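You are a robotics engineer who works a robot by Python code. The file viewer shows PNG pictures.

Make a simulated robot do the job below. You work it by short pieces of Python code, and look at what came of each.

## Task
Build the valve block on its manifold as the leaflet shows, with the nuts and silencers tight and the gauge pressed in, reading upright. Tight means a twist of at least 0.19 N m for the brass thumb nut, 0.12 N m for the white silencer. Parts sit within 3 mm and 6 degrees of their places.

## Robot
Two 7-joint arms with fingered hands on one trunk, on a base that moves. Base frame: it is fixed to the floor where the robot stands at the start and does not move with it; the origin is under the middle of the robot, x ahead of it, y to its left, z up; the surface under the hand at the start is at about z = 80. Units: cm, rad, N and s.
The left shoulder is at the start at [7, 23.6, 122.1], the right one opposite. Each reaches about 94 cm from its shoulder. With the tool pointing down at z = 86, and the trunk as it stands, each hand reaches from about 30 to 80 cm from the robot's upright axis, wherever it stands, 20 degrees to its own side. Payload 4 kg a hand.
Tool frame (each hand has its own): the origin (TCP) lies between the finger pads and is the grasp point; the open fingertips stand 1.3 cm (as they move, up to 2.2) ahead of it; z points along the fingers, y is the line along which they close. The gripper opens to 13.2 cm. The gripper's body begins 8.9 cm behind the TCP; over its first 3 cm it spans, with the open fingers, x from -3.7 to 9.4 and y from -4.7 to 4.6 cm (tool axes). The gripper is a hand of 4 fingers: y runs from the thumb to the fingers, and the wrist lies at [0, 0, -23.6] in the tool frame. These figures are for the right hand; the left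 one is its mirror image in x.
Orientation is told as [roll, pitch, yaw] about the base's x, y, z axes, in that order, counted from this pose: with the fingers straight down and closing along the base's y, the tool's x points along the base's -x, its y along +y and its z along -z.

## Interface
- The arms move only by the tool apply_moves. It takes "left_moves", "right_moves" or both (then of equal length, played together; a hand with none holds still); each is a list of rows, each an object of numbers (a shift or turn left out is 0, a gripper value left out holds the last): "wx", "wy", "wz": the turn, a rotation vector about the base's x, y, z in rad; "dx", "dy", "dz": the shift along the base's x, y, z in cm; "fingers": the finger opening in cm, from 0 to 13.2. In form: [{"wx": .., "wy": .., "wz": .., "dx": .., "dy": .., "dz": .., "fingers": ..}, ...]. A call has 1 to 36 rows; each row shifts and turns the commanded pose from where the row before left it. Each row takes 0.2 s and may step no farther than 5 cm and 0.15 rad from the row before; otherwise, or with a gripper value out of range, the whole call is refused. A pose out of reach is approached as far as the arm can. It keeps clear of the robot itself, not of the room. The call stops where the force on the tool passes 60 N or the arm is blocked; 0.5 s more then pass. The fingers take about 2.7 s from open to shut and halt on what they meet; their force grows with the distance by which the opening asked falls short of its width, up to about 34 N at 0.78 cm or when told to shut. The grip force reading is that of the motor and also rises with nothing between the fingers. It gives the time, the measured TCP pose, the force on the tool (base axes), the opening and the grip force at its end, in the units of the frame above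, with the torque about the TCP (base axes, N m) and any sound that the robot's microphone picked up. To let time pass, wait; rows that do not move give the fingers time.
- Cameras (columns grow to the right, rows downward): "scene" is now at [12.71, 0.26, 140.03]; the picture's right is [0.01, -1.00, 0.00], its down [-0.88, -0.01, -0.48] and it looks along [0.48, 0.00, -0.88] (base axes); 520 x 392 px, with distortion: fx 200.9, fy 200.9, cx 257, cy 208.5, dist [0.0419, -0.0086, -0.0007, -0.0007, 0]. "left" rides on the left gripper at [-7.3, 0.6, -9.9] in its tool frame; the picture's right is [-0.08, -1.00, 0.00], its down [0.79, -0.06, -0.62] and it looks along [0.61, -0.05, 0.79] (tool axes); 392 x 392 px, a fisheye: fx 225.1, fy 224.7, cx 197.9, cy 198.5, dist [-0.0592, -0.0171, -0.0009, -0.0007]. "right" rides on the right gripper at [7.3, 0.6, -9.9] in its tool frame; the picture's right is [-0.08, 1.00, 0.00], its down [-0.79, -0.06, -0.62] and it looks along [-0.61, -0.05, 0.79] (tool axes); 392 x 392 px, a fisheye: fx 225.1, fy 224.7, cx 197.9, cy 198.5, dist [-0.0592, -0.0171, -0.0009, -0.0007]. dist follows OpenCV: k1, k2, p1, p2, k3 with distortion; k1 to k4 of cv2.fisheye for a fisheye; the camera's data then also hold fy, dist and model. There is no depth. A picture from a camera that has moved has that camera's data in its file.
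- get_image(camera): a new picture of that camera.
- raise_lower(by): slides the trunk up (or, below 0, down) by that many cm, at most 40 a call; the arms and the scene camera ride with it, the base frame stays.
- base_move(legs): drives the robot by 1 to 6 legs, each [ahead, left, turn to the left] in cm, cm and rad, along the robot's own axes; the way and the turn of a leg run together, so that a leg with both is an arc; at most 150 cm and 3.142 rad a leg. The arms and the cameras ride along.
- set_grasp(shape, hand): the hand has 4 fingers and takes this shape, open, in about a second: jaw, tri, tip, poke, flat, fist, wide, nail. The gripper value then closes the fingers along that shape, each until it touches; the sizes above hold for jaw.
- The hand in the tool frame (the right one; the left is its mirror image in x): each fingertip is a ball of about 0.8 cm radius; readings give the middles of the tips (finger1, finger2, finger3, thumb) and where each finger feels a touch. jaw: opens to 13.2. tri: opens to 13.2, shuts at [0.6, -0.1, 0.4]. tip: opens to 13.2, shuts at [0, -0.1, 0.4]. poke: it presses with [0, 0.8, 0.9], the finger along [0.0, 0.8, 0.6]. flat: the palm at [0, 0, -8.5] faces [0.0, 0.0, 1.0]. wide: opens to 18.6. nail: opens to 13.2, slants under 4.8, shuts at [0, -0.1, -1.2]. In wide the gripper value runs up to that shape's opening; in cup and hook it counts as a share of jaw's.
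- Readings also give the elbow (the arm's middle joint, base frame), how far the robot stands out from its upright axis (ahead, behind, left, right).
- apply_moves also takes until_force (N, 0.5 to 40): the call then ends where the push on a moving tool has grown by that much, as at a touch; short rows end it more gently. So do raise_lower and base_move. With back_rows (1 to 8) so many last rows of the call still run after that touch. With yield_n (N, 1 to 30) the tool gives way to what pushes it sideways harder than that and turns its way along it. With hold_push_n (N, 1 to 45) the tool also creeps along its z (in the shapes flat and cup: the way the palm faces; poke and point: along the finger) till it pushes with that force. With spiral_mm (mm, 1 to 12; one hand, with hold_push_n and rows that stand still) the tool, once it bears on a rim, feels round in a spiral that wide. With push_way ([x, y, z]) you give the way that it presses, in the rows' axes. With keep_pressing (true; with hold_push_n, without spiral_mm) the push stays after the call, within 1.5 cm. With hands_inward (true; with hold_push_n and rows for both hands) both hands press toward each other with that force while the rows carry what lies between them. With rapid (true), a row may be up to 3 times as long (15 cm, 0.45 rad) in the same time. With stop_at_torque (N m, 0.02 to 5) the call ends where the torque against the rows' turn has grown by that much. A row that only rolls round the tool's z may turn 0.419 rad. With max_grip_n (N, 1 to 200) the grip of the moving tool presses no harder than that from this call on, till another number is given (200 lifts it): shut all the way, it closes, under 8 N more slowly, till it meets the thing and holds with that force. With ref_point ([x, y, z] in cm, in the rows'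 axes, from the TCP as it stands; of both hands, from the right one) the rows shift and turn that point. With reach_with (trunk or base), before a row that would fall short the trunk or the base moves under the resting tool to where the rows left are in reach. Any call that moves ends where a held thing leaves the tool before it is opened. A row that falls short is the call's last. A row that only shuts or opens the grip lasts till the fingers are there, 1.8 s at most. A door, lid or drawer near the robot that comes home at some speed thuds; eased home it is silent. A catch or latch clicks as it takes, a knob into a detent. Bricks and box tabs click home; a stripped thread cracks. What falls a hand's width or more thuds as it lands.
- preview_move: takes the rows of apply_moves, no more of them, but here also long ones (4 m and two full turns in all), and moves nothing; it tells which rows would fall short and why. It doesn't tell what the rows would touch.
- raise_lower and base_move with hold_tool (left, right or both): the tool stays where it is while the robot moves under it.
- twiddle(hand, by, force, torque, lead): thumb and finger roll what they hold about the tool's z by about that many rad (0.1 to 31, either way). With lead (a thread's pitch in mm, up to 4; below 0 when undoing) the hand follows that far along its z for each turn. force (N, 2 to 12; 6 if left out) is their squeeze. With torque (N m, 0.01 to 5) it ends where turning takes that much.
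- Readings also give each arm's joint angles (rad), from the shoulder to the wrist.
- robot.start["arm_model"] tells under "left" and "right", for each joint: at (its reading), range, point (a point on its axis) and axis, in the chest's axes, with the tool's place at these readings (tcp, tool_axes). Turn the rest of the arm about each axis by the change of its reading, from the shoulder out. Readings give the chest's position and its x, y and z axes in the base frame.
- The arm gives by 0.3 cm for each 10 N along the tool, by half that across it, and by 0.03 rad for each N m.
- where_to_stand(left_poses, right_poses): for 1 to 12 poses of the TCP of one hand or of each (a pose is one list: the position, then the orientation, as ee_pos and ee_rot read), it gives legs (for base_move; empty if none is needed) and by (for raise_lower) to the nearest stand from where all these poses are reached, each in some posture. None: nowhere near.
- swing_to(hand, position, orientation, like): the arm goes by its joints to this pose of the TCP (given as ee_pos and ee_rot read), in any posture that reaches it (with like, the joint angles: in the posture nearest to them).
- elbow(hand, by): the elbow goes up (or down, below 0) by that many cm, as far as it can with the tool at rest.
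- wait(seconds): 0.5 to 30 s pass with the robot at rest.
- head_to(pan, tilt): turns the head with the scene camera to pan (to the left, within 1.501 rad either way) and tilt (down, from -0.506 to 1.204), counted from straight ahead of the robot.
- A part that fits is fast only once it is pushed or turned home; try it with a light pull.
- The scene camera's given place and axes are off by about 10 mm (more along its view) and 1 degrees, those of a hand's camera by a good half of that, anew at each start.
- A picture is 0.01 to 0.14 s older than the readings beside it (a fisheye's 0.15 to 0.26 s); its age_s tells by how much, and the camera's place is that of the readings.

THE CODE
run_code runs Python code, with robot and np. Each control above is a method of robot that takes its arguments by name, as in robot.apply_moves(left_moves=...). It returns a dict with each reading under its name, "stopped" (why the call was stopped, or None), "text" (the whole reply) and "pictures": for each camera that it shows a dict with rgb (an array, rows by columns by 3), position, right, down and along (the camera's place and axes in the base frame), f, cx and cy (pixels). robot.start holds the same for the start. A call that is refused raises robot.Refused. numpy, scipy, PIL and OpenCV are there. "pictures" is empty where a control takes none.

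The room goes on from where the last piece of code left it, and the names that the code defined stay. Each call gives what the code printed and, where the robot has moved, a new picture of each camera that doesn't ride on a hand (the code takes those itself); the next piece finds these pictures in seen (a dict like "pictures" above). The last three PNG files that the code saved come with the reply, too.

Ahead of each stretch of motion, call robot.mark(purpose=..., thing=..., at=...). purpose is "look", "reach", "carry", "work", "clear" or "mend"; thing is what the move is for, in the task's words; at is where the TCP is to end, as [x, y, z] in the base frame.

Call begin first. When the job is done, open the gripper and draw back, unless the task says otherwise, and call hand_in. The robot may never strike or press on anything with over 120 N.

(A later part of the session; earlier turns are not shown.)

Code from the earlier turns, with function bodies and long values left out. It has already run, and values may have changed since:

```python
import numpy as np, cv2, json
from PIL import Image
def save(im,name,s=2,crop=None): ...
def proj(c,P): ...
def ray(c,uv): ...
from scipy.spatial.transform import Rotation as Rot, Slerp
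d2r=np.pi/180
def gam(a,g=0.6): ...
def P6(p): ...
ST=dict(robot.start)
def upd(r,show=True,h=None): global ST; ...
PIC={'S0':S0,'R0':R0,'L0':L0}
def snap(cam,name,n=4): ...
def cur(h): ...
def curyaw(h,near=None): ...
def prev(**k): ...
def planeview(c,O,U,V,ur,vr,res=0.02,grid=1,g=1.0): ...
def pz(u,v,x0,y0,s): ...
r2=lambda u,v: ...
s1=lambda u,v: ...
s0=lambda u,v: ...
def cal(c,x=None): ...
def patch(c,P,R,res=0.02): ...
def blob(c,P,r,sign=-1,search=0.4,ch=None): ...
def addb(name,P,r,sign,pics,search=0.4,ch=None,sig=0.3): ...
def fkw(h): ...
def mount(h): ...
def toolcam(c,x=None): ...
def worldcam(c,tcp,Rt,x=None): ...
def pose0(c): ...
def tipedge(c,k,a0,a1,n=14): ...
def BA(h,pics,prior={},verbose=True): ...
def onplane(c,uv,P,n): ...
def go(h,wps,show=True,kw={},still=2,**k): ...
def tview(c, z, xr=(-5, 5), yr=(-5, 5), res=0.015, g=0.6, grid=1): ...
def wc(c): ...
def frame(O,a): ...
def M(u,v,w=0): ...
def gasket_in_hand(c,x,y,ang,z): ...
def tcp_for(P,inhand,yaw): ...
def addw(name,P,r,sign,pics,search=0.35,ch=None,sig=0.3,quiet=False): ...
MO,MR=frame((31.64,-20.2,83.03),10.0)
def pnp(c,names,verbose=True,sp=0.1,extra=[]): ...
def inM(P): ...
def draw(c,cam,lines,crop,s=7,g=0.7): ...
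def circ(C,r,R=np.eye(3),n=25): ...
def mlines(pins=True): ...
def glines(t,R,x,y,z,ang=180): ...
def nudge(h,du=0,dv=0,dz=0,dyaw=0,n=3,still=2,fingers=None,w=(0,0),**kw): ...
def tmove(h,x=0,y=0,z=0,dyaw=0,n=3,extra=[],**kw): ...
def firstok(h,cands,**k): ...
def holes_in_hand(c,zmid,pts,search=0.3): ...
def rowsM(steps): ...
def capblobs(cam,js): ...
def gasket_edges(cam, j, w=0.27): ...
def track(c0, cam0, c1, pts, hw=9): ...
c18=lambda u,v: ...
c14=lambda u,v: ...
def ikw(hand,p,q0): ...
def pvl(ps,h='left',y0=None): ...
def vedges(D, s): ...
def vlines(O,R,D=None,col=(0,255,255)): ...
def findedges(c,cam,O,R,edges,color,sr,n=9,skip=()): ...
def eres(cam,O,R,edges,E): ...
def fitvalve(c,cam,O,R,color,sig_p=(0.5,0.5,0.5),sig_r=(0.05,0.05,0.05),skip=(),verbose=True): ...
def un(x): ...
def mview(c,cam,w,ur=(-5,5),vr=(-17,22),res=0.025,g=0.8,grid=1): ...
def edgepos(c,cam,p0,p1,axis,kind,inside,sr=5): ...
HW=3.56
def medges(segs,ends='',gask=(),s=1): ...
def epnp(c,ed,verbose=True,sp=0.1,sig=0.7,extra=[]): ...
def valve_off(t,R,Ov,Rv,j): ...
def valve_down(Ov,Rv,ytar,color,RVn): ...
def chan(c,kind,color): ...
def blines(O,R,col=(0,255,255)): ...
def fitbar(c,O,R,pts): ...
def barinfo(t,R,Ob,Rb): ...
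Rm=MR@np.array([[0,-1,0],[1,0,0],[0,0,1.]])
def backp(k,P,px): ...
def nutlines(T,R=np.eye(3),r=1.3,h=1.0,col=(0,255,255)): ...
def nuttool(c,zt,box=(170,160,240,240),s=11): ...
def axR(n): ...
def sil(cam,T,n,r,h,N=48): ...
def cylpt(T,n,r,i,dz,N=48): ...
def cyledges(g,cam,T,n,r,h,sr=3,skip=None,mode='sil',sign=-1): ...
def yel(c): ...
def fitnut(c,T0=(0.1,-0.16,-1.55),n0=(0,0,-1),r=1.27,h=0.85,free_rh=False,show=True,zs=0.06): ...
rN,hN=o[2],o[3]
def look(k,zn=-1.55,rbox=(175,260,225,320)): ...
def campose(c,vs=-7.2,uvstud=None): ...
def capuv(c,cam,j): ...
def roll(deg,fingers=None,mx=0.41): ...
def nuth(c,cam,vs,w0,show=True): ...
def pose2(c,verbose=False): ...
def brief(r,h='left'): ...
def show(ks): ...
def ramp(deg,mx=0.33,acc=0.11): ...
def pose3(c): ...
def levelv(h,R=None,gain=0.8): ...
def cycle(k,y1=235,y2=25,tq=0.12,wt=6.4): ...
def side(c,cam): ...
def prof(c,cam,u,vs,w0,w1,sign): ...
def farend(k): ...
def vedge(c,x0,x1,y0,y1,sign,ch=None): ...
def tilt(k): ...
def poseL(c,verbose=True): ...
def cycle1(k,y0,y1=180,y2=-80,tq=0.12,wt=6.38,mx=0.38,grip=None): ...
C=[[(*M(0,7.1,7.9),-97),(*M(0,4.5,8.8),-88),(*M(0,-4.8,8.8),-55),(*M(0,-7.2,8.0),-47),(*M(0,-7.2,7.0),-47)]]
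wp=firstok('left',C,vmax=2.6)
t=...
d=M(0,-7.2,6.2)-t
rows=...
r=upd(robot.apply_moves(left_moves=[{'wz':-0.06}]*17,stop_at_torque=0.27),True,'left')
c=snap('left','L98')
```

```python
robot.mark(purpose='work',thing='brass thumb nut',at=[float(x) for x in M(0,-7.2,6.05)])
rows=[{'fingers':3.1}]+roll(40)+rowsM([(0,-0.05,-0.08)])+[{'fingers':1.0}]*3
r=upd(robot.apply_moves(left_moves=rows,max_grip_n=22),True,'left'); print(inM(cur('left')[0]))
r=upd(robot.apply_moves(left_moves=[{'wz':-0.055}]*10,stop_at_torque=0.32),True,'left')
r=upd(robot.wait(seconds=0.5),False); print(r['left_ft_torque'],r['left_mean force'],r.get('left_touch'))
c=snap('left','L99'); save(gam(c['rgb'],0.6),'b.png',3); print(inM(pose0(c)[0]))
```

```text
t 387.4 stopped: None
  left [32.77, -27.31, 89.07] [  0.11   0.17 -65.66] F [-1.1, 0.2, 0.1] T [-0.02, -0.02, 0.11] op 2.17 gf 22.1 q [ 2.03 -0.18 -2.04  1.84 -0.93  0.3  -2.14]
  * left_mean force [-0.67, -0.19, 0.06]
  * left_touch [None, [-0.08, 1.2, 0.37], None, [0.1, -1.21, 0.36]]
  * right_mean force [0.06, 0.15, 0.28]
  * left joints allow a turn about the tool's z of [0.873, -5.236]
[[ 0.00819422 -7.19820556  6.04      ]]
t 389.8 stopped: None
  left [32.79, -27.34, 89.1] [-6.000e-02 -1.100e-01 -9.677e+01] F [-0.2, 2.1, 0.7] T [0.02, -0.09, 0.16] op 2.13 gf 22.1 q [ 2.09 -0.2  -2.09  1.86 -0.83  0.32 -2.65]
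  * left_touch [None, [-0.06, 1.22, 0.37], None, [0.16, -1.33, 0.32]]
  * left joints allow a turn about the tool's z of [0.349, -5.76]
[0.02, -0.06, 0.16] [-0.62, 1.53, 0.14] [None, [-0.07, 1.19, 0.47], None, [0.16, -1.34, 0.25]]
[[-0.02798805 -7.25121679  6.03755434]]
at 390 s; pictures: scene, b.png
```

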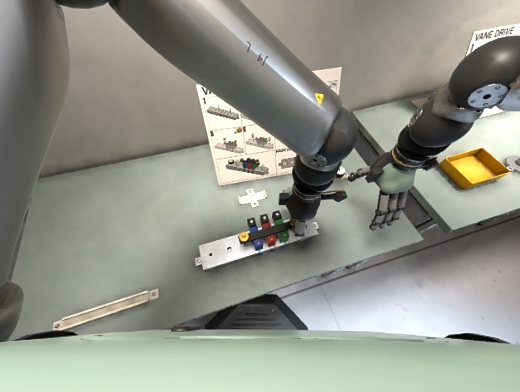

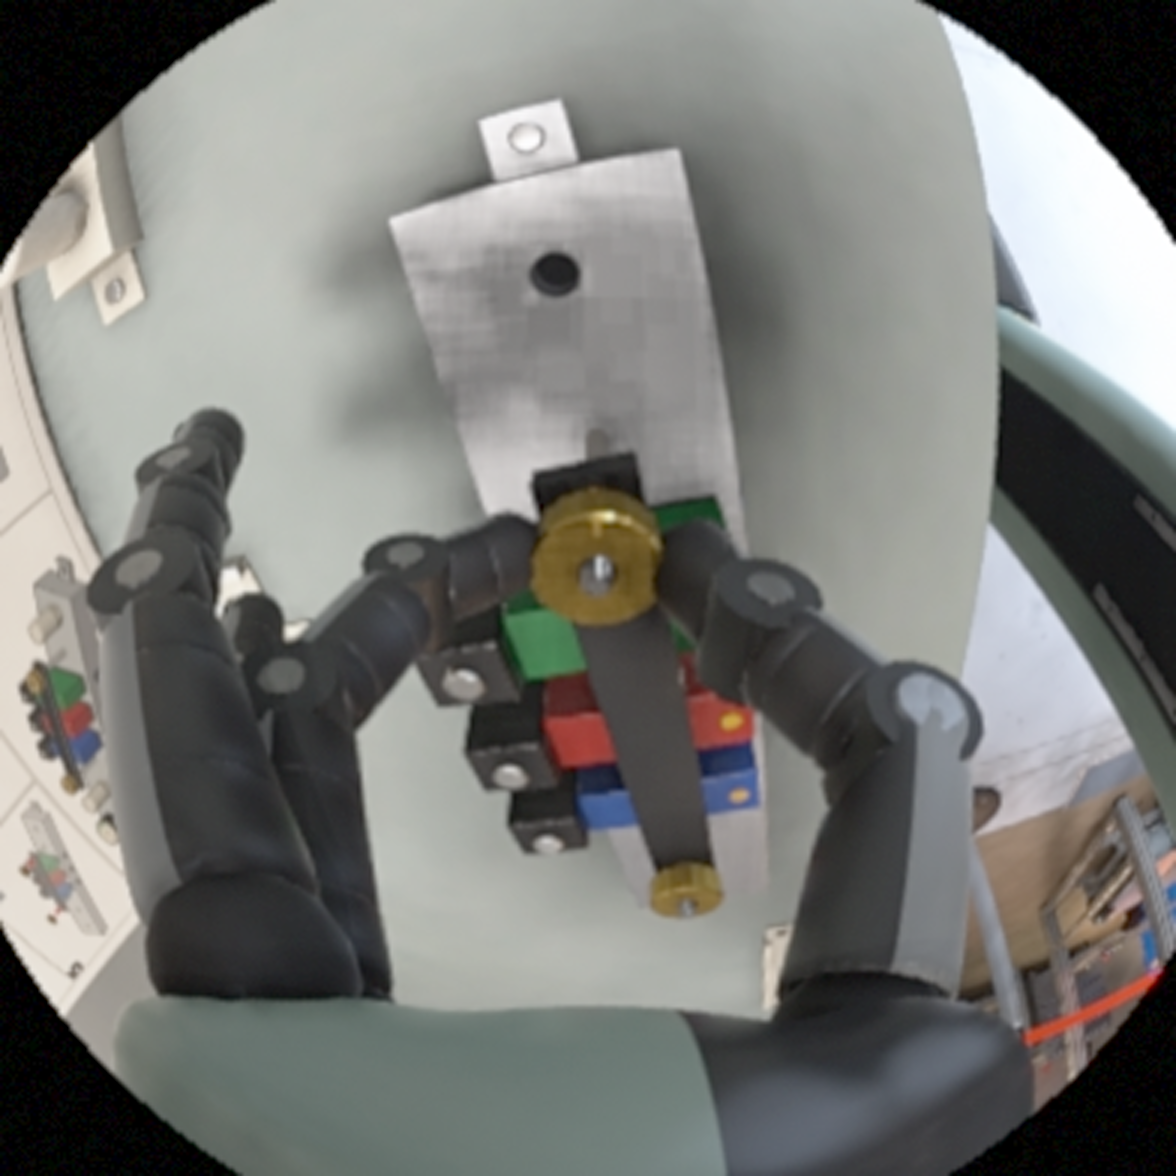

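```python
rows=[{'fingers':3.1}]+roll(47)+[{'fingers':1.0}]*3
r=upd(robot.apply_moves(left_moves=rows,max_grip_n=28),True,'left'); print(inM(cur('left')[0]))
PK=[snap('left','K0',10)]
for i in range(4):
    r=upd(robot.apply_moves(left_moves=[{'wz':-0.08}]*3),False); brief(r); print(r.get('left_touch')); PK.append(snap('left','K%d'%(i+1),10))
    if r['left_ft_torque'][2]>0.27: break
ims=[planeview(toolcam(c),[0,0,0.2],[0,-1,0],[1,0,0],(-1.9,1.9),(-2.2,1.8),0.012,0,0.55) for c in PK]
Image.fromarray(np.hstack(ims)).save('a.png')
```

```text
t 394.0 stopped: None
  left [32.75, -27.37, 89.02] [ -0.06  -0.06 -50.08] F [1.1, 0.8, -0.1] T [0.04, -0.04, 0.01] op 2.2 gf 28.0 q [ 2.   -0.16 -2.01  1.84 -0.97  0.28 -1.89]
  * left_mean force [0.79, 1.33, 0.33]
  * left_touch [None, [-0.05, 1.25, 0.17], None, [-0.06, -1.2, 0.07]]
  * right_mean force [0.21, -0.05, -0.07]
  * left joints allow a turn about the tool's z of [1.222, -5.061]
[[-0.02192083 -7.25382107  5.99      ]]
   t 395.1 stop  yaw 296.4 F [0.5, -2.4, 0.3] T [0.0, -0.02, 0.2] op 2.2 gf 27.5 []
[None, [0.06, 1.12, 0.18], None, [0.07, -1.17, 0.16]]
   t 396.2 stop  yaw 282.9 F [0.4, -0.3, 0.3] T [-0.01, -0.02, 0.22] op 2.14 gf 28.1 []
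[None, [0.02, 1.19, 0.21], None, [0.1, -1.23, 0.22]]
   t 397.2 stop  yaw 268.9 F [-1.3, -1.7, -0.2] T [0.0, -0.05, 0.21] op 2.14 gf 27.6 []
[None, [-0.04, 1.14, 0.22], None, [0.13, -1.21, 0.18]]
   t 398.1 stop  yaw 255.3 F [0.5, -1.9, 0.3] T [0.0, -0.04, 0.26] op 2.15 gf 28.2 []
[None, [0.04, 1.16, 0.32], None, [0.13, -1.21, 0.14]]
at 398 s; pictures: scene, a.png
```

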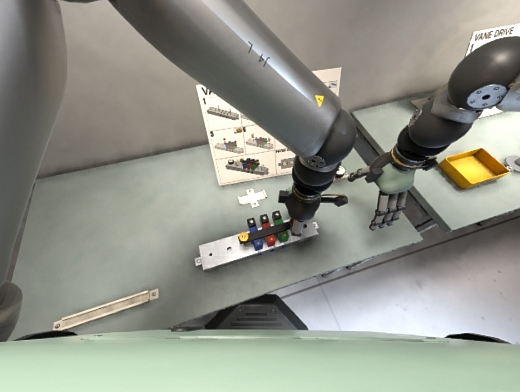

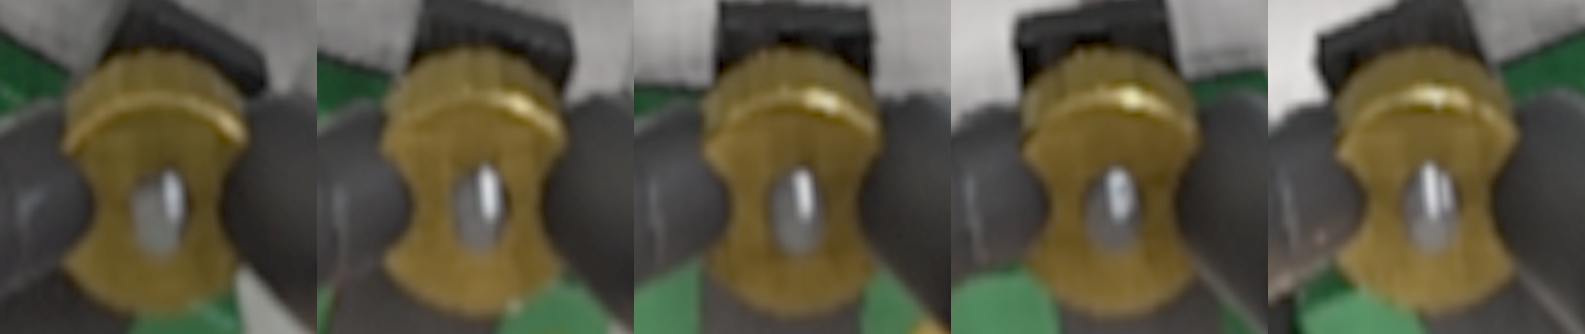

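```python
rows=[{'fingers':3.1}]+roll(42)+[{'dz':-0.08}]+[{'fingers':1.0}]*3
r=upd(robot.apply_moves(left_moves=rows,max_grip_n=26),False); brief(r); print(r.get('left_touch'))
r=upd(robot.apply_moves(left_moves=[{'wz':-0.075}]*9,stop_at_torque=0.33),False); brief(r); print(r.get('left_touch'))
r=upd(robot.wait(seconds=0.5),False); print(r['left_ft_torque'],r['left_mean force'],r.get('left_touch'))
c=snap('left','L100'); save(gam(c['rgb'],0.6),'b.png',3); print(inM(pose0(c)[0]))
```

```text
t 401.4 stop  yaw 297.0 F [-0.17, 0.17, -0.03] T [0.0, -0.05, 0.15] op 2.16 gf 26.1 []
[None, [-0.04, 1.15, 0.4], None, [0.14, -1.3, 0.3]]
   t 403.8 stop  yaw 258.5 F [3.1, 16.2, -0.1] T [0.02, -0.06, 0.05] op 1.79 gf 26.3 []
[None, [-0.14, 0.93, 0.2], None, [-0.08, -1.14, 0.12]]
[-0.07, -0.02, 0.0] [3.08, 16.77, 1.24] [None, [-0.12, 0.96, 0.19], None, [-0.1, -1.09, 0.07]]
[[ 0.38184796 -6.49918685  6.08255201]]
at 404 s; pictures: scene, b.png
```

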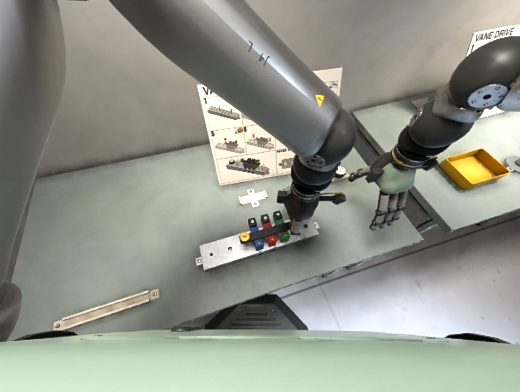

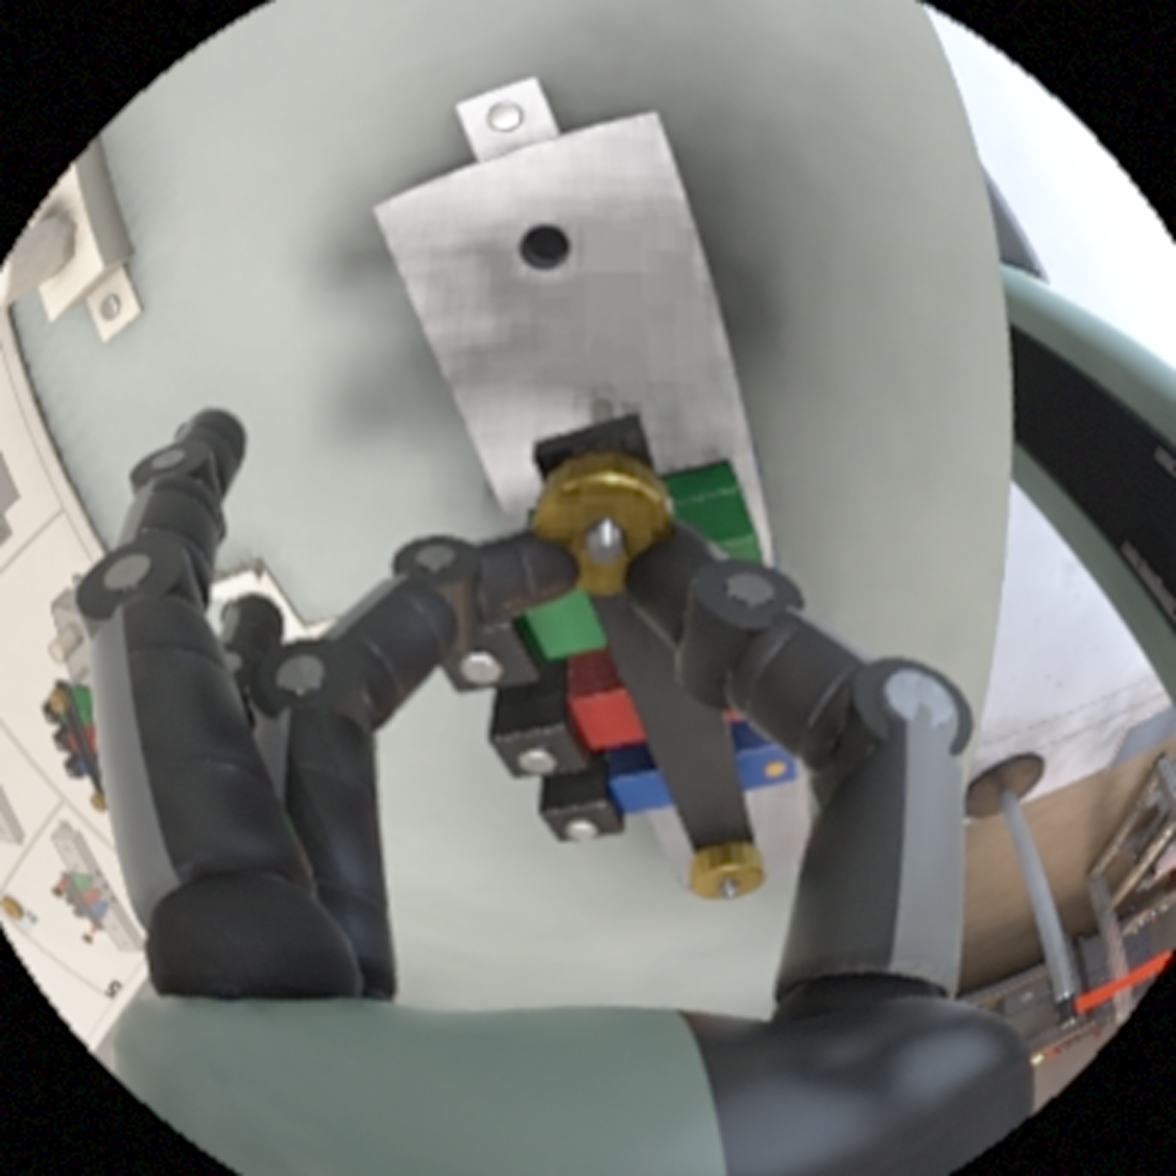

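```python
print([k for k in ST if not k.startswith(('left_','right_'))]); print(r['text'])
cr=snap('right','R100',8); Image.fromarray(np.hstack([farend('R92'),farend('R100')])).save('a.png')
for k in('K0','K4','L99','L100'): print(k,PIC[k]['tips'].round(2).tolist(),inM(pose0(PIC[k])[0]).round(2))
```

```text
['stopped', 'text', 't', 'trunk travel left (down, up)', 'robot x, y, heading', 'stands out', 'chest position', 'chest axes', 'head pan, tilt', 'pictures', 'arm_model', "left joints allow a turn about the tool's z of", "right joints allow a turn about the tool's z of", 'stopped in row 7 (left hand)', 'stopped in row 4 (left hand)', 'stopped in row 6 (left hand)', 'stopped in row 8 (left hand)', 'stopped in row 11 (left hand)', 'stopped in row 12 (left hand)', 'stopped in row 13 (left hand)', 'stopped in row 5 (left hand)', 'fingers rolled', 'strokes', 'stopped in row 3 (left hand)']
t: 404.3
left_ee_pos: [33.1, -26.52, 89.21]
left_ee_rot: [0.001, 0.009, -1.773]
left_wrist_force: [2.2, 17.3, 0.3]
left_mean force: [3.08, 16.77, 1.24]
left_ft_torque: [-0.07, -0.02, 0.0]
left_opening: 1.72
left_gripper_force: 26.3
left_shape: tip
left_fingertips: [[-2.35, 7.84, 0.37], [-0.04, 1.0, 0.17], [2.32, 7.78, 0.34], [0.0, -1.4, 0.12]]
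left_touch: [-, [-0.12, 0.96, 0.19], -, [-0.1, -1.09, 0.07]]
left_joint angles: [2.117, -0.208, -2.114, 1.864, -0.812, 0.339, -2.724]
left_elbow: [34.28, -3.35, 137.39]
right_ee_pos: [34.88, -46.48, 93.09]
right_ee_rot: [0.003, -0.006, 1.725]
right_wrist_force: [0.2, 0.7, -0.5]
right_mean force: [0.33, -0.11, -0.2]
right_ft_torque: [0.04, -0.01, -0.02]
right_opening: 13.17
right_gripper_force: 0.1
right_shape: jaw
right_fingertips: [[2.33, 7.45, 0.45], [0.0, 7.44, 0.51], [-2.29, 7.38, 0.51], [-0.05, -7.52, 0.39]]
right_joint angles: [2.211, 0.948, -2.285, 2.197, -1.22, 0.194, -0.712]
right_elbow: [15.12, -65.59, 133.32]
trunk travel left (down, up): [-69.6, 24.4]
robot x, y, heading: [-3.06, -12.42, -0.138]
stands out: [51.5, 28.8, 30.4, 58.3]
chest position: [-3.01, -12.07, 121.65]
chest axes: [[0.9903, -0.1388, -0.0033], [0.1388, 0.9903, -0.0006], [0.0033, 0.0002, 1.0]]
head pan, tilt: [0.005, 1.063]
K0 [[-2.34, 8.67, -0.01], [-0.01, 1.42, 0.18], [2.4, 8.43, 0.11], [0.07, -1.48, 0.12]] [[-0.01 -7.32  5.96]]
K4 [[-2.27, 7.79, 0.47], [-0.02, 1.39, 0.25], [2.24, 7.79, 0.41], [-0.03, -1.58, 0.17]] [[-0.01 -7.2   5.92]]
L99 [[-2.31, 7.81, 0.4], [-0.01, 1.77, 0.5], [2.32, 7.8, 0.38], [0.01, -1.88, 0.26]] [[-0.03 -7.25  6.04]]
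L100 [[-2.35, 7.84, 0.37], [-0.04, 1.0, 0.17], [2.32, 7.78, 0.34], [0.0, -1.4, 0.12]] [[ 0.38 -6.5   6.08]]
at 404 s; pictures: a.png
```

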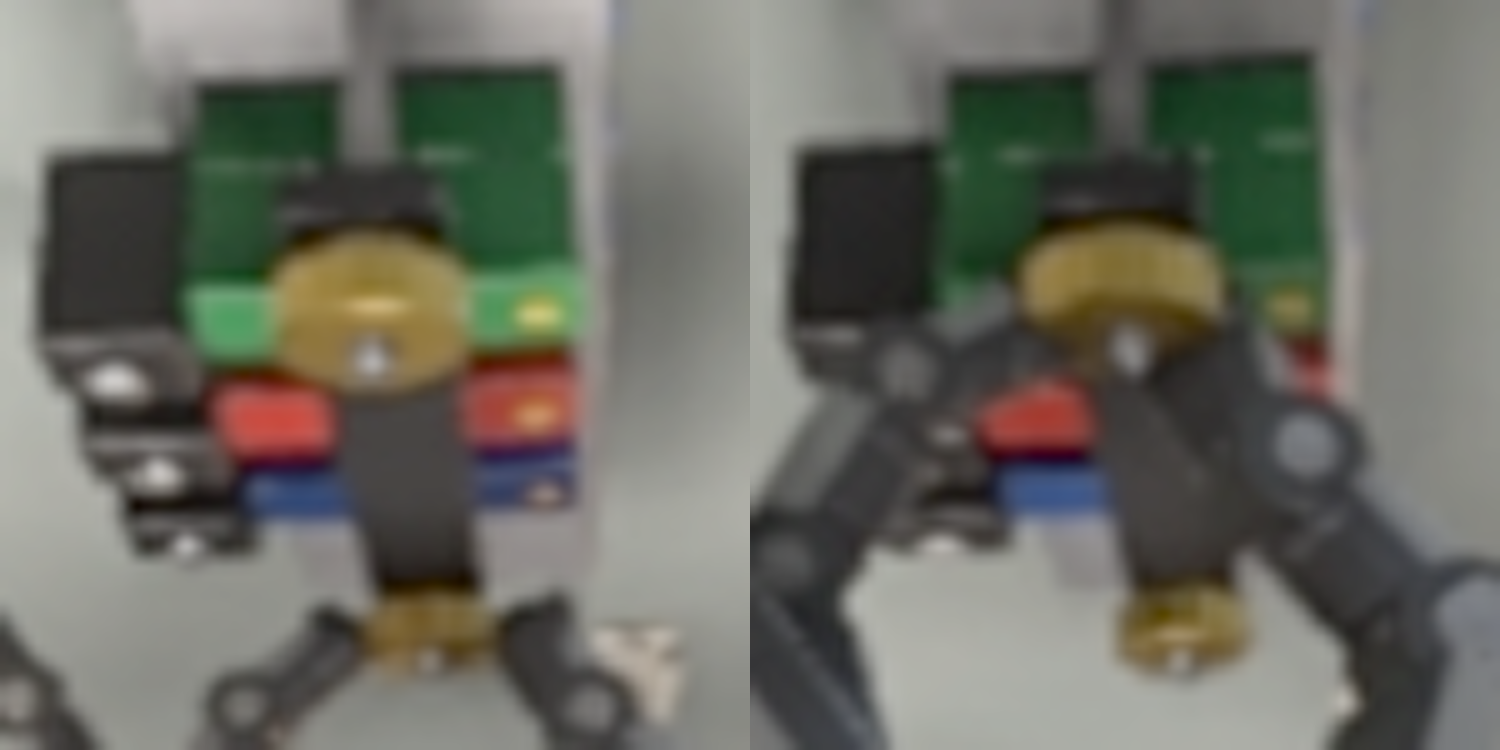

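```python
robot.mark(purpose='mend',thing='brass thumb nut',at=[float(x) for x in M(0,-7.2,6.0)])
r=upd(robot.apply_moves(left_moves=[{'fingers':3.2}]+roll(28)+[{'dx':0.0}]*2),False); brief(r)
c=snap('left','L101')
t,R,cam=epnp(c,medges([(-14,-9.5)],'R')+[((HW,-9,0),(HW,-6.8,0),'m',(0,-8,0))],extra=[(M(0,-11.78,0),blob(wc(c),M(0,-11.78,0),0.55,-1,0.45)[0],0.5)])
print(inM(t)); x=nuth(c,cam,-7.2,6.1); print(ST['left_fingertips'])
Image.fromarray(draw(c,cam,blines(M(0,0,3.95),Rm)+nutlines(M(0,-7.2,x[2]),MR,rN,hN,(255,255,0)),(140,135,260,235),9,0.6)).save('b.png')
```

```text
t 407.0 stop  yaw 286.2 F [-0.27, 0.62, -0.36] T [0.01, -0.02, 0.02] op 3.23 gf 0.0 []
epnp d [ 0.01  0.08 -0.03] [-0.    0.01  0.05] [(0, 0.0), (1, -0.0), (2, 0.1), (3, -0.0), (4, 0.1)]
[[-0.08869445 -7.17038582  6.01108505]]
nut top w [-2.000e-03 -0.000e+00  6.082e+00 -1.300e-02] 46
[[-2.33, 9.9, -0.89], [0.07, 2.52, 0.44], [2.29, 9.95, -0.85], [0.08, -2.49, 0.4]]
at 407 s; pictures: scene, b.png
```

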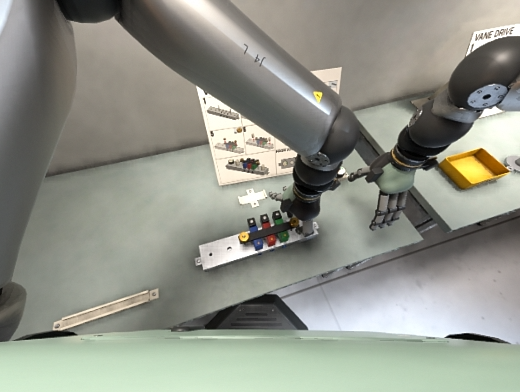

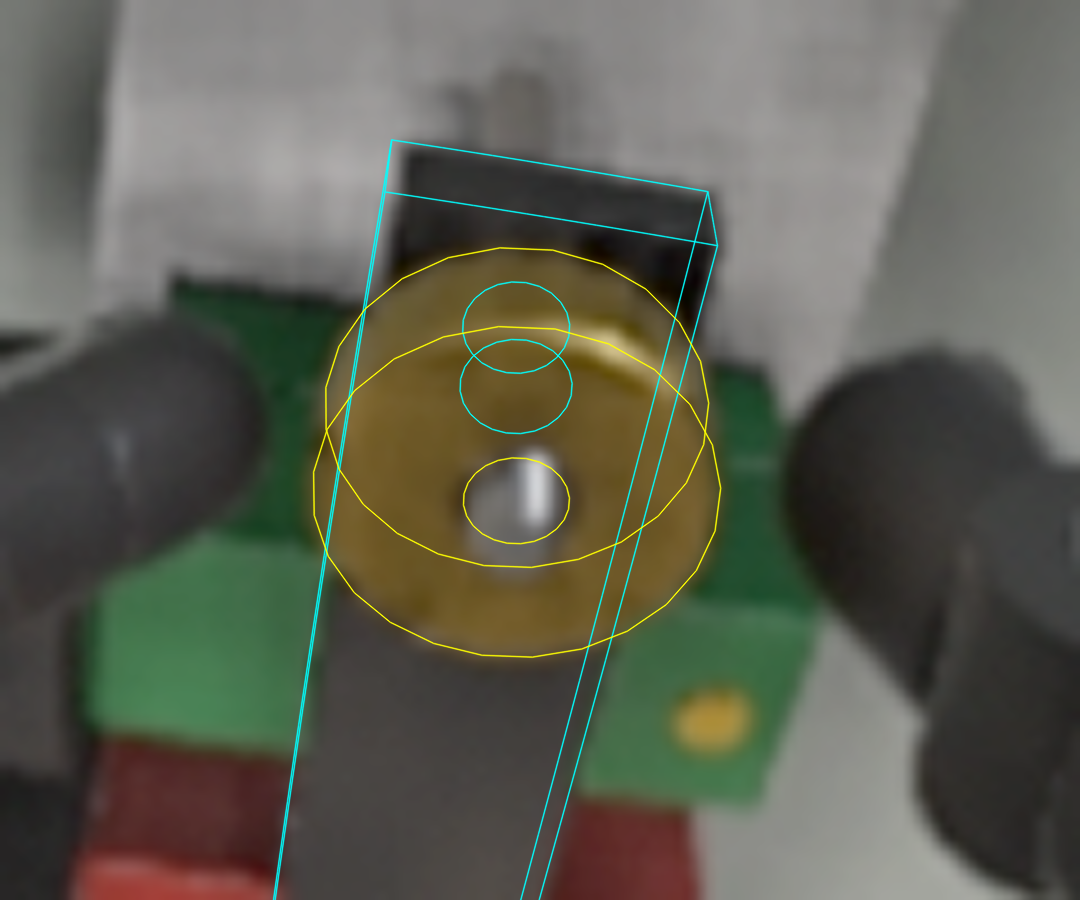

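```python
rows=rowsM([(0.06,0,-0.06)]); rows[0]['fingers']=2.9
r=upd(robot.apply_moves(left_moves=rows+[{'fingers':1.0}]*2,max_grip_n=20),False); brief(r); print(r.get('left_touch'),ST['left_fingertips'])
for i in range(3):
    r=upd(robot.apply_moves(left_moves=[{'wz':-0.06}]*2),False); brief(r); print(r.get('left_touch'),ST['left_fingertips'])
    if (i>0 and r['left_ft_torque'][2]>0.26) or np.linalg.norm(r['left_wrist_force'])>7: break
```

```text
t 408.3 stop  yaw 286.1 F [-0.6, 0.15, 0.4] T [-0.04, -0.01, 0.05] op 2.04 gf 20.4 []
[None, [0.06, 1.24, 0.46], None, [0.15, -1.35, 0.28]] [[-2.29, 9.66, -0.69], [0.0, 1.6, 0.36], [2.26, 9.59, -0.75], [-0.05, -1.96, 0.32]]
   t 409.2 stop  yaw 279.8 F [-2.3, 0.5, -0.2] T [0.02, -0.02, 0.23] op 1.99 gf 19.9 []
[None, [-0.01, 1.14, 0.43], None, [0.14, -1.28, 0.32]] [[-2.34, 8.55, 0.08], [-0.05, 1.71, 0.34], [2.28, 8.52, 0.13], [-0.05, -1.96, 0.32]]
   t 410.1 stop  yaw 273.0 F [-2.0, 0.2, 1.6] T [0.0, -0.02, 0.34] op 2.08 gf 19.8 []
[None, [-0.08, 1.18, 0.42], None, [0.12, -1.29, 0.36]] [[-2.34, 8.17, 0.2], [-0.05, 1.71, 0.34], [2.25, 7.81, 0.36], [-0.05, -1.96, 0.32]]
at 410 s; pictures: scene
```

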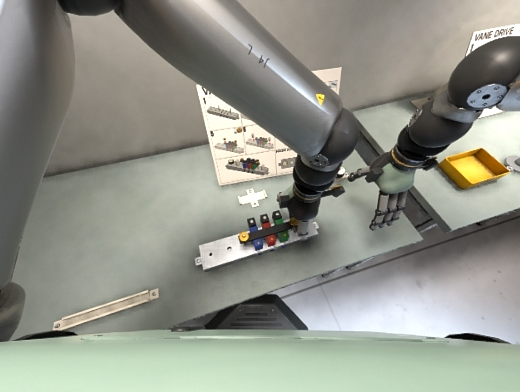

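```python
R102=snap('right','R102',10); S102=snap('scene','S102',10)
Pq=np.array([49.2,-44.5,84])
Ls=[]
for k,c in PIC.items():
    if c.get('cam') not in('left','right') or 'tcp' not in c: continue
    cam=wc(c); d=Pq-cam['position']; D=np.linalg.norm(d)
    if d@cam['along']/D<0.68: continue
    uv=proj(cam,Pq)[0]
    if not(15<uv[0]<377 and 15<uv[1]<325): continue
    Ls.append((round(D,1),k,uv.round(),round(np.degrees(np.arcsin(-d[2]/D)))))
Ls.sort(key=lambda x:x[0]); print([(l[1],l[0],l[2].tolist(),l[3]) for l in Ls])
def facing(k,P,w=9,h=6,res=0.0125,g=0.9,cam=None):
    c=PIC[k]; cam=cam or (wc(c) if c['cam']!='scene' else cal(c)); d=P-cam['position']; d/=np.linalg.norm(d); U=np.cross(d,[0,0,1]); U/=np.linalg.norm(U); V=np.cross(d,U)
    a=planeview(dict(cam,rgb=c['rgb']),P,U,V,(-w,w),(-h,h),res,0,g); cv2.putText(a,k,(5,15),0,0.5,(255,0,0),1); return a
Image.fromarray(facing('R102',Pq,10,8)).save('a.png'); Image.fromarray(facing('L82',Pq,10,6)).save('b.png')
```

```text
[('R74', np.float64(25.0), [62.0, 150.0], 48), ('R76', np.float64(25.0), [62.0, 150.0], 49), ('R2', np.float64(25.1), [62.0, 148.0], 49), ('R19', np.float64(25.1), [62.0, 150.0], 48), ('R61', np.float64(25.1), [62.0, 150.0], 48), ('R62', np.float64(25.1), [62.0, 150.0], 49), ('R63', np.float64(25.1), [62.0, 150.0], 48), ('R64', np.float64(25.1), [62.0, 150.0], 48), ('R70', np.float64(25.1), [62.0, 150.0], 48), ('R71', np.float64(25.1), [62.0, 150.0], 48), ('R72', np.float64(25.1), [62.0, 150.0], 48), ('R73', np.float64(25.1), [62.0, 150.0], 48), ('R75a', np.float64(25.1), [62.0, 150.0], 48), ('R75', np.float64(25.1), [62.0, 150.0], 48), ('NR1', np.float64(25.1), [62.0, 150.0], 48), ('NR2', np.float64(25.1), [62.0, 150.0], 48), ('NR3', np.float64(25.1), [62.0, 150.0], 49), ('R81', np.float64(25.1),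 [62.0, 151.0], 48), ('R82', np.float64(25.1), [62.0, 150.0], 48), ('R83', np.float64(25.1), [62.0, 150.0], 48), ('R102', np.float64(25.1), [62.0, 150.0], 49), ('R3', np.float64(25.2), [62.0, 150.0], 49), ('R4', np.float64(25.2), [62.0, 150.0], 49), ('R5', np.float64(25.2), [62.0, 150.0], 49), ('R6', np.float64(25.2), [62.0, 150.0], 49), ('R7', np.float64(25.2), [62.0, 150.0], 49), ('R8', np.float64(25.2), [62.0, 149.0], 49), ('R9', np.float64(25.2), [62.0, 149.0], 49), ('R10', np.float64(25.2), [62.0, 149.0], 49), ('R11', np.float64(25.2), [62.0, 149.0], 49), ('R12', np.float64(25.2), [62.0, 150.0], 49), ('R13', np.float64(25.2), [62.0, 150.0], 49), ('R15', np.float64(25.2), [62.0, 150.0], 49), ('R16', np.float64(25.2), [62.0, 150.0], 49), ('R17', np.float64(25.2), [62.0, 149.0], 49), ('R18', np.float64(25.2), [63.0, 150.0], 49), ('R79', np.float64(25.2), [63.0, 150.0], 49), ('NR4', np.float64(25.2), [63.0, 150.0], 49), ('NR5', np.float64(25.2), [63.0, 150.0], 49), ('R88', np.float64(25.2), [62.0, 150.0], 48), ('R92', np.float64(25.2), [62.0, 151.0], 48), ('R93', np.float64(25.2), [62.0, 150.0], 48), ('R100', np.float64(25.2), [62.0, 150.0], 49), ('R14', np.float64(25.3), [62.0, 150.0], 49), ('L72', np.float64(34.4), [279.0, 285.0], 26), ('L71', np.float64(34.5), [279.0, 284.0], 27), ('L70', np.float64(34.7), [277.0, 278.0], 28), ('L82', np.float64(34.7), [160.0, 294.0], 27), ('L32', np.float64(35.1), [276.0, 322.0], 17), ('L31', np.float64(35.2), [275.0, 321.0], 18), ('L30', np.float64(35.4), [275.0, 319.0], 18), ('L29', np.float64(35.7), [273.0, 311.0], 20), ('L34', np.float64(38.0), [268.0, 283.0], 28), ('L45', np.float64(38.7), [258.0, 319.0], 19), ('L44', np.float64(39.4), [256.0, 310.0], 21), ('L46', np.float64(40.7), [255.0, 291.0], 26), ('N15', np.float64(46.3),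 [116.0, 310.0], 20), ('R1', np.float64(48.2), [90.0, 131.0], 57)]
at 410 s; pictures: a.png, b.png
```

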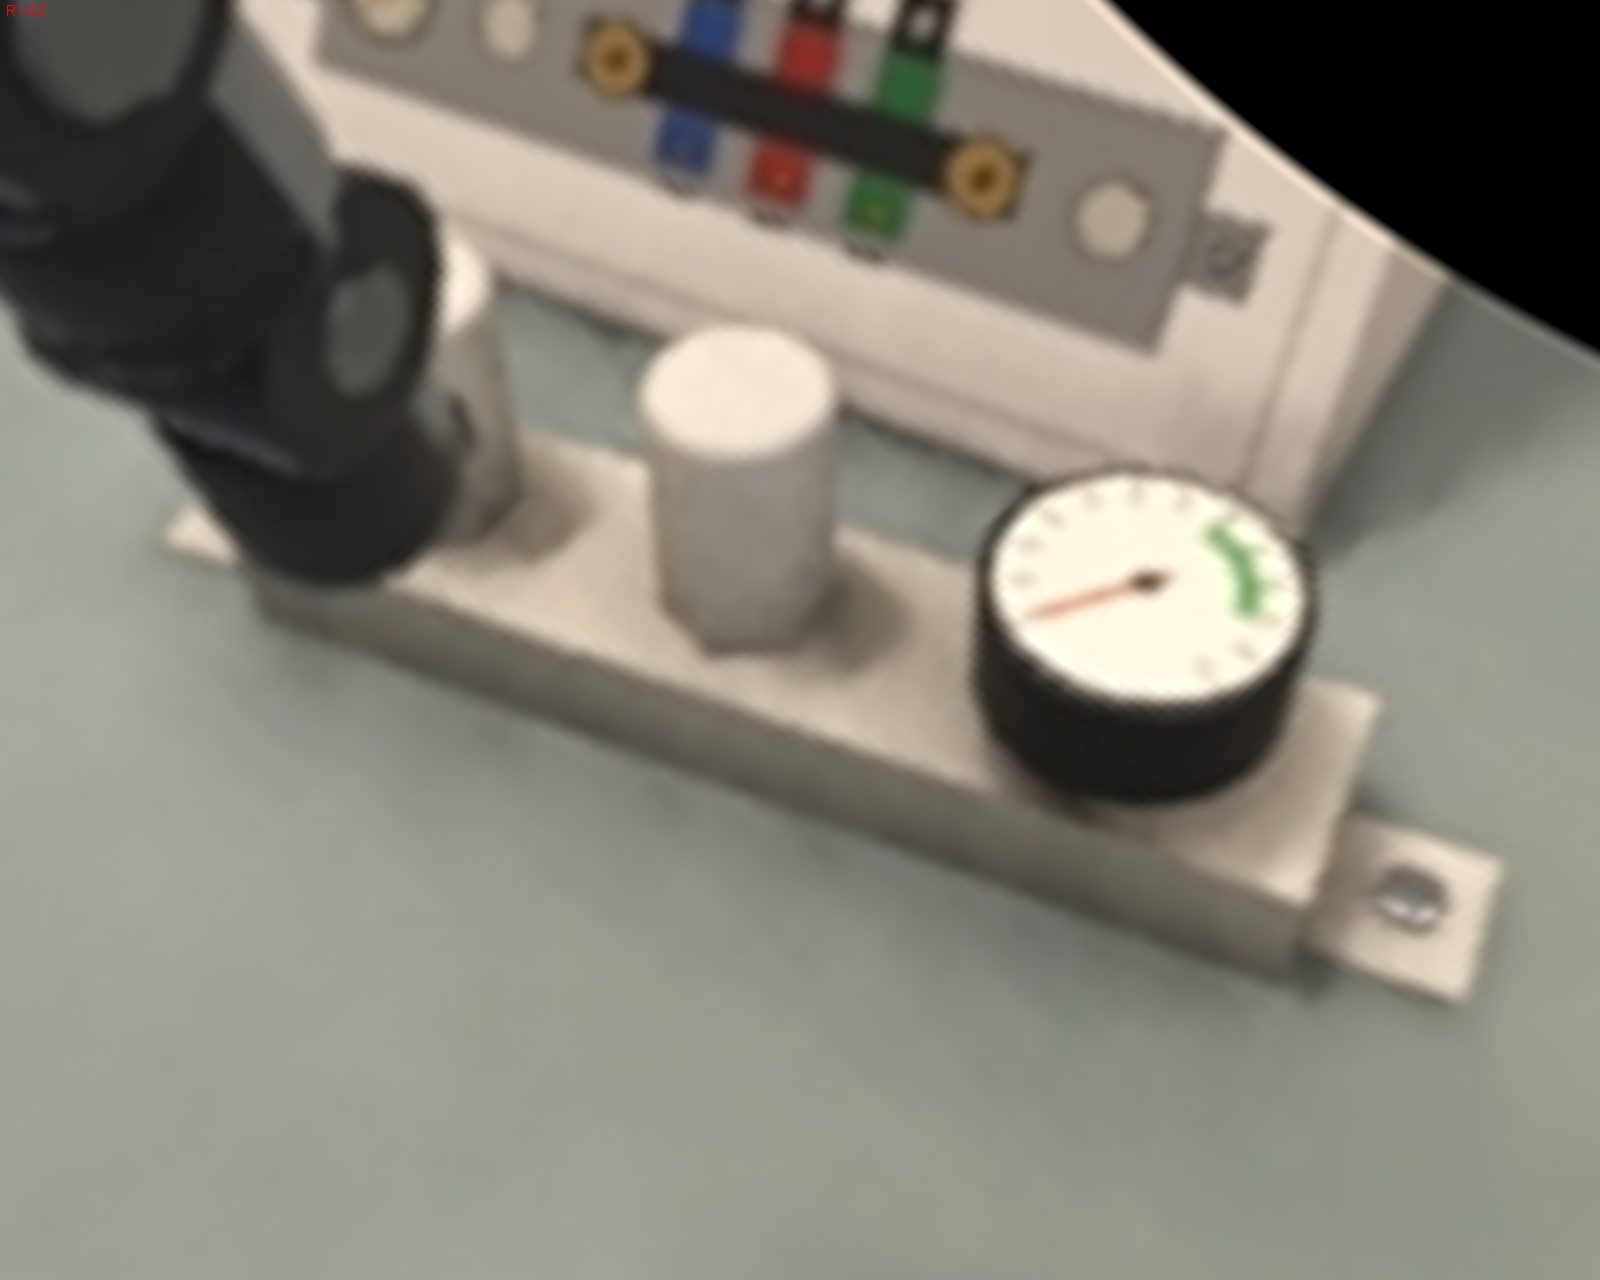

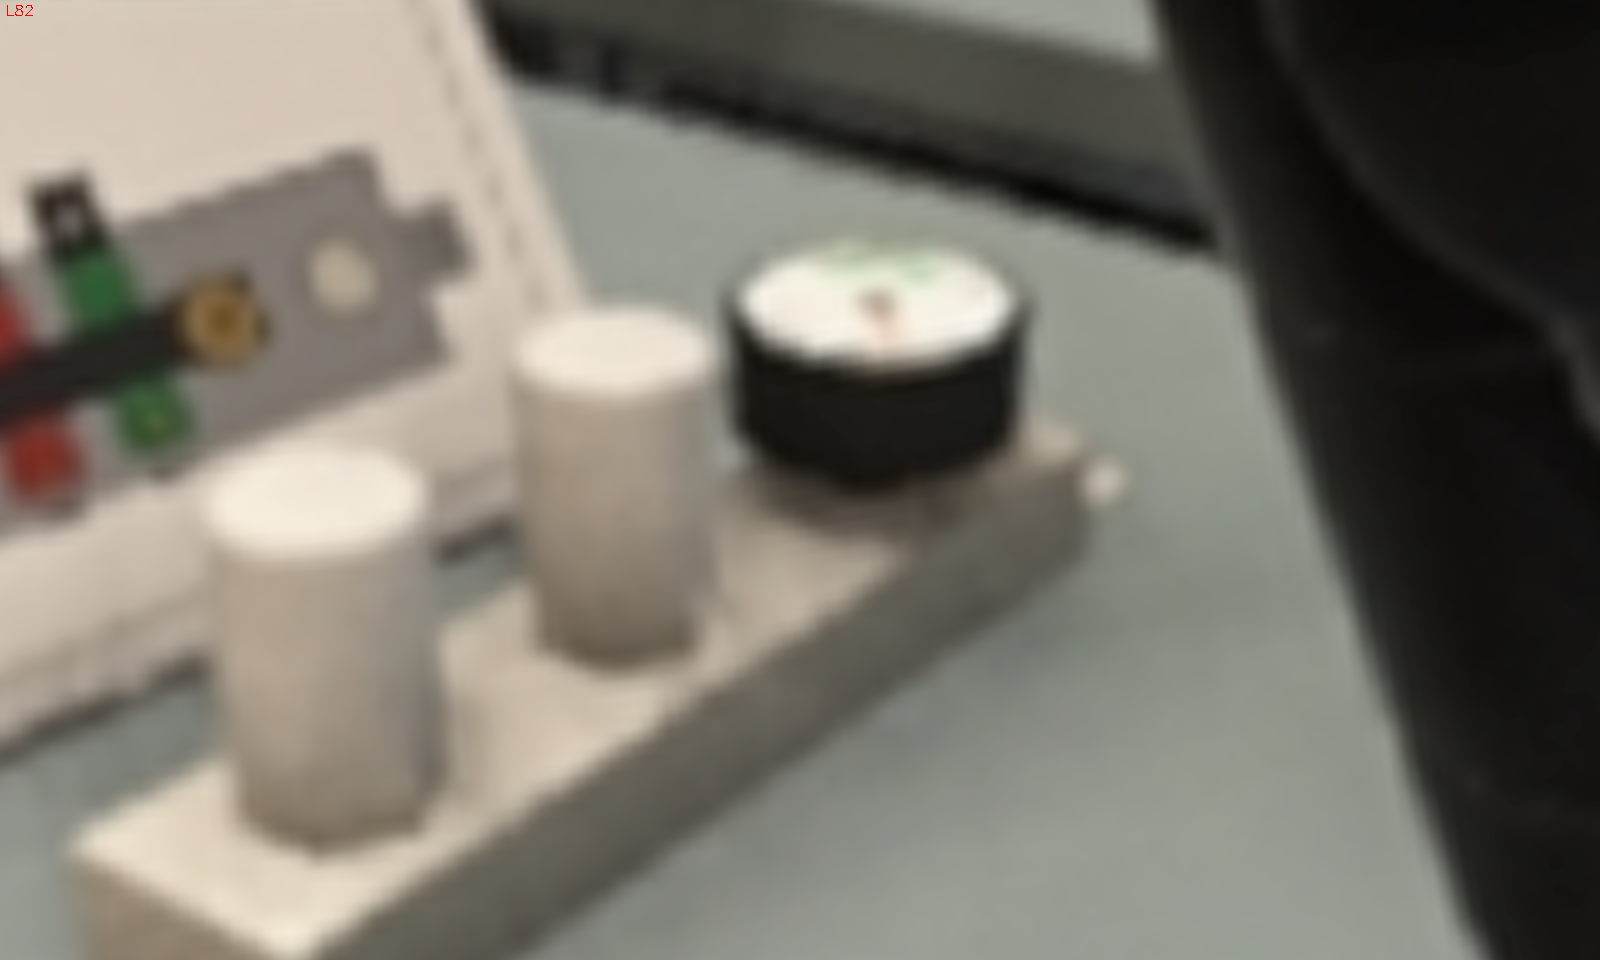

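```python
Rk=[k for k,c in PIC.items() if c.get('cam')=='right' and 'tcp' in c and abs(c['tcp'][1]+46.5)<1]
Ts=np.array([pose0(PIC[k])[0] for k in Rk]); Rr=Rot.from_matrix([pose0(PIC[k])[1] for k in Rk]); tR=np.median(Ts,0); RR=Rr.mean().as_matrix()
print(len(Rk),tR,Ts.std(0),((Rr.mean().inv()*Rr).as_rotvec()/d2r).std(0))
c=R102; tc=toolcam(c)
print([proj(tc,p)[0].round(1) for p in c['tips']])
E0=tipedge(c,0,20,200); E3=tipedge(c,3,-10,140)
a=cv2.resize(gam(c['rgb'],0.6),None,fx=4,fy=4,interpolation=cv2.INTER_CUBIC)
for e in np.r_[E0,E3]: cv2.circle(a,(int((e[0]+.5)*4),int((e[1]+.5)*4)),2,(255,0,0),-1)
Image.fromarray(a[300:1200]).save('a.png')
```

```text
44 [ 34.86947109 -46.51911682  93.00527685] [0.03448209 0.05007022 0.06554019] [0.03284167 0.02852582 0.0220273 ]
[array([324.2, 147.6]), array([316.6, 180.6]), array([308.4, 208.5]), array([ 81.9, 197.4])]
at 410 s; pictures: a.png
```

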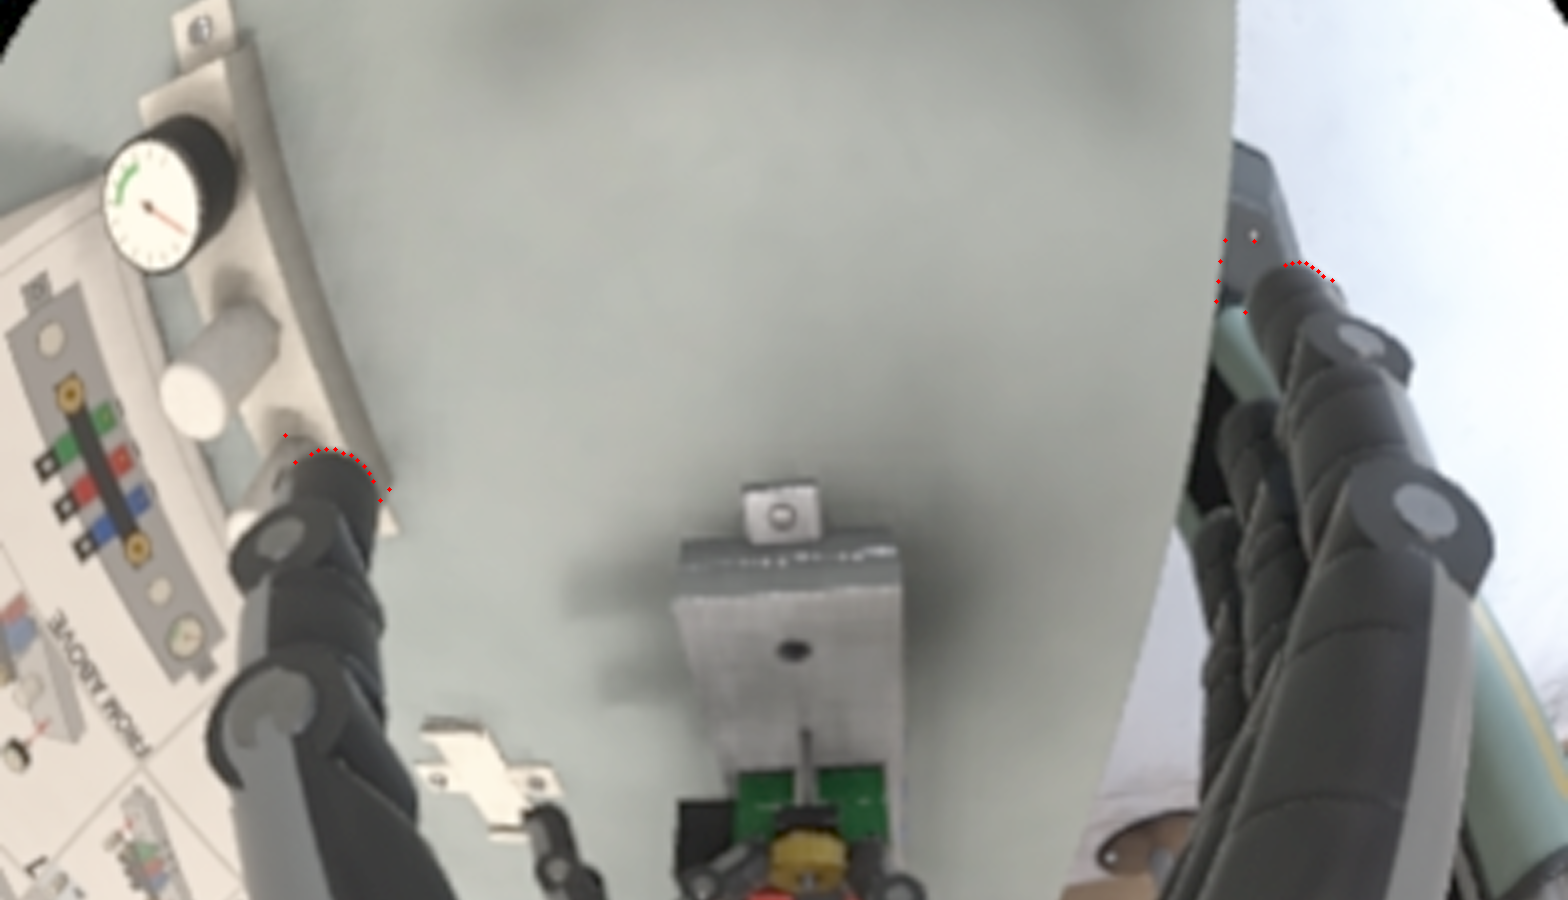

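```python
TR=[]
ims=[]
for k in('R0','R1','R102'):
    c=PIC[k]
    if 'tips' not in c: continue
    for j,a0,a1 in ((0,30,190),(1,100,200),(3,-10,110)):
        E=tipedge(c,j,a0,a1); tc=toolcam(c); d=c['tips'][j]-tc['position']; D=np.linalg.norm(d)
        e=(np.arccos(ray(tc,E)@d/D)-np.arcsin((0.97 if j==3 else 0.8)/D))*225
        print(k,j,e.round(1)); TR.append((k,j,E,e))
    a=cv2.resize(gam(c['rgb'],0.6),None,fx=4,fy=4,interpolation=cv2.INTER_CUBIC)
    for q in TR[-3:]:
        for e in q[2]: cv2.circle(a,(int((e[0]+.5)*4),int((e[1]+.5)*4)),2,(255,0,0),-1)
    ims.append(a[480:900])
Image.fromarray(np.vstack(ims)).save('a.png')
```

```text
R0 0 [-5.5 -5.7 -5.8 -6.  -6.  -6.  -5.9 -5.8 -5.1 -4.2 -3.  -1.8 -0.6  0.8]
R0 1 [-5.6 -5.5 -5.3 -5.  -4.5 -4.  -3.5 -2.7 -2.2 -1.5 -0.7 -0.2  0.6  1.2]
R0 3 [-1.4 -1.6 -2.  -2.6 -2.7 -3.4 -3.9 -4.  -4.1 -4.3 -4.4 -4.5 -4.3 -3.2]
R1 0 [-3.5 -4.7 -5.8 -5.9 -6.  -6.  -4.5 -3.2 -3.2 -4.2 -3.1 -1.9 -0.5  0.8]
R1 1 [-5.7 -5.5 -5.4 -5.1 -4.6 -4.1 -3.6 -2.5 -2.1  7.5 -1.1  5.1  0.5  1.2]
R1 3 [-1.2 -1.6 -2.  -2.6 -2.8 -3.1 -3.8 -3.9 -4.3 -4.3 -4.3 -4.4 -4.2 -3.7]
R102 0 [-5.5 -5.7 -5.8 -6.  -6.  -6.3 -6.2 -6.2  3.2  8.8  8.   7.6  7.6  8.8]
R102 1 [-6.1 -6.1 -5.9 -5.6 -5.1  8.3  7.2  6.6  6.1  6.2  6.3  7.   7.7  9.4]
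R102 3 [-1.1  0.9 -2.4 -2.9 -3.2 -3.6 -4.  -4.  -4.7 -4.4 -4.3 -4.3 -3.7 -4.2]
at 410 s; pictures: a.png
```

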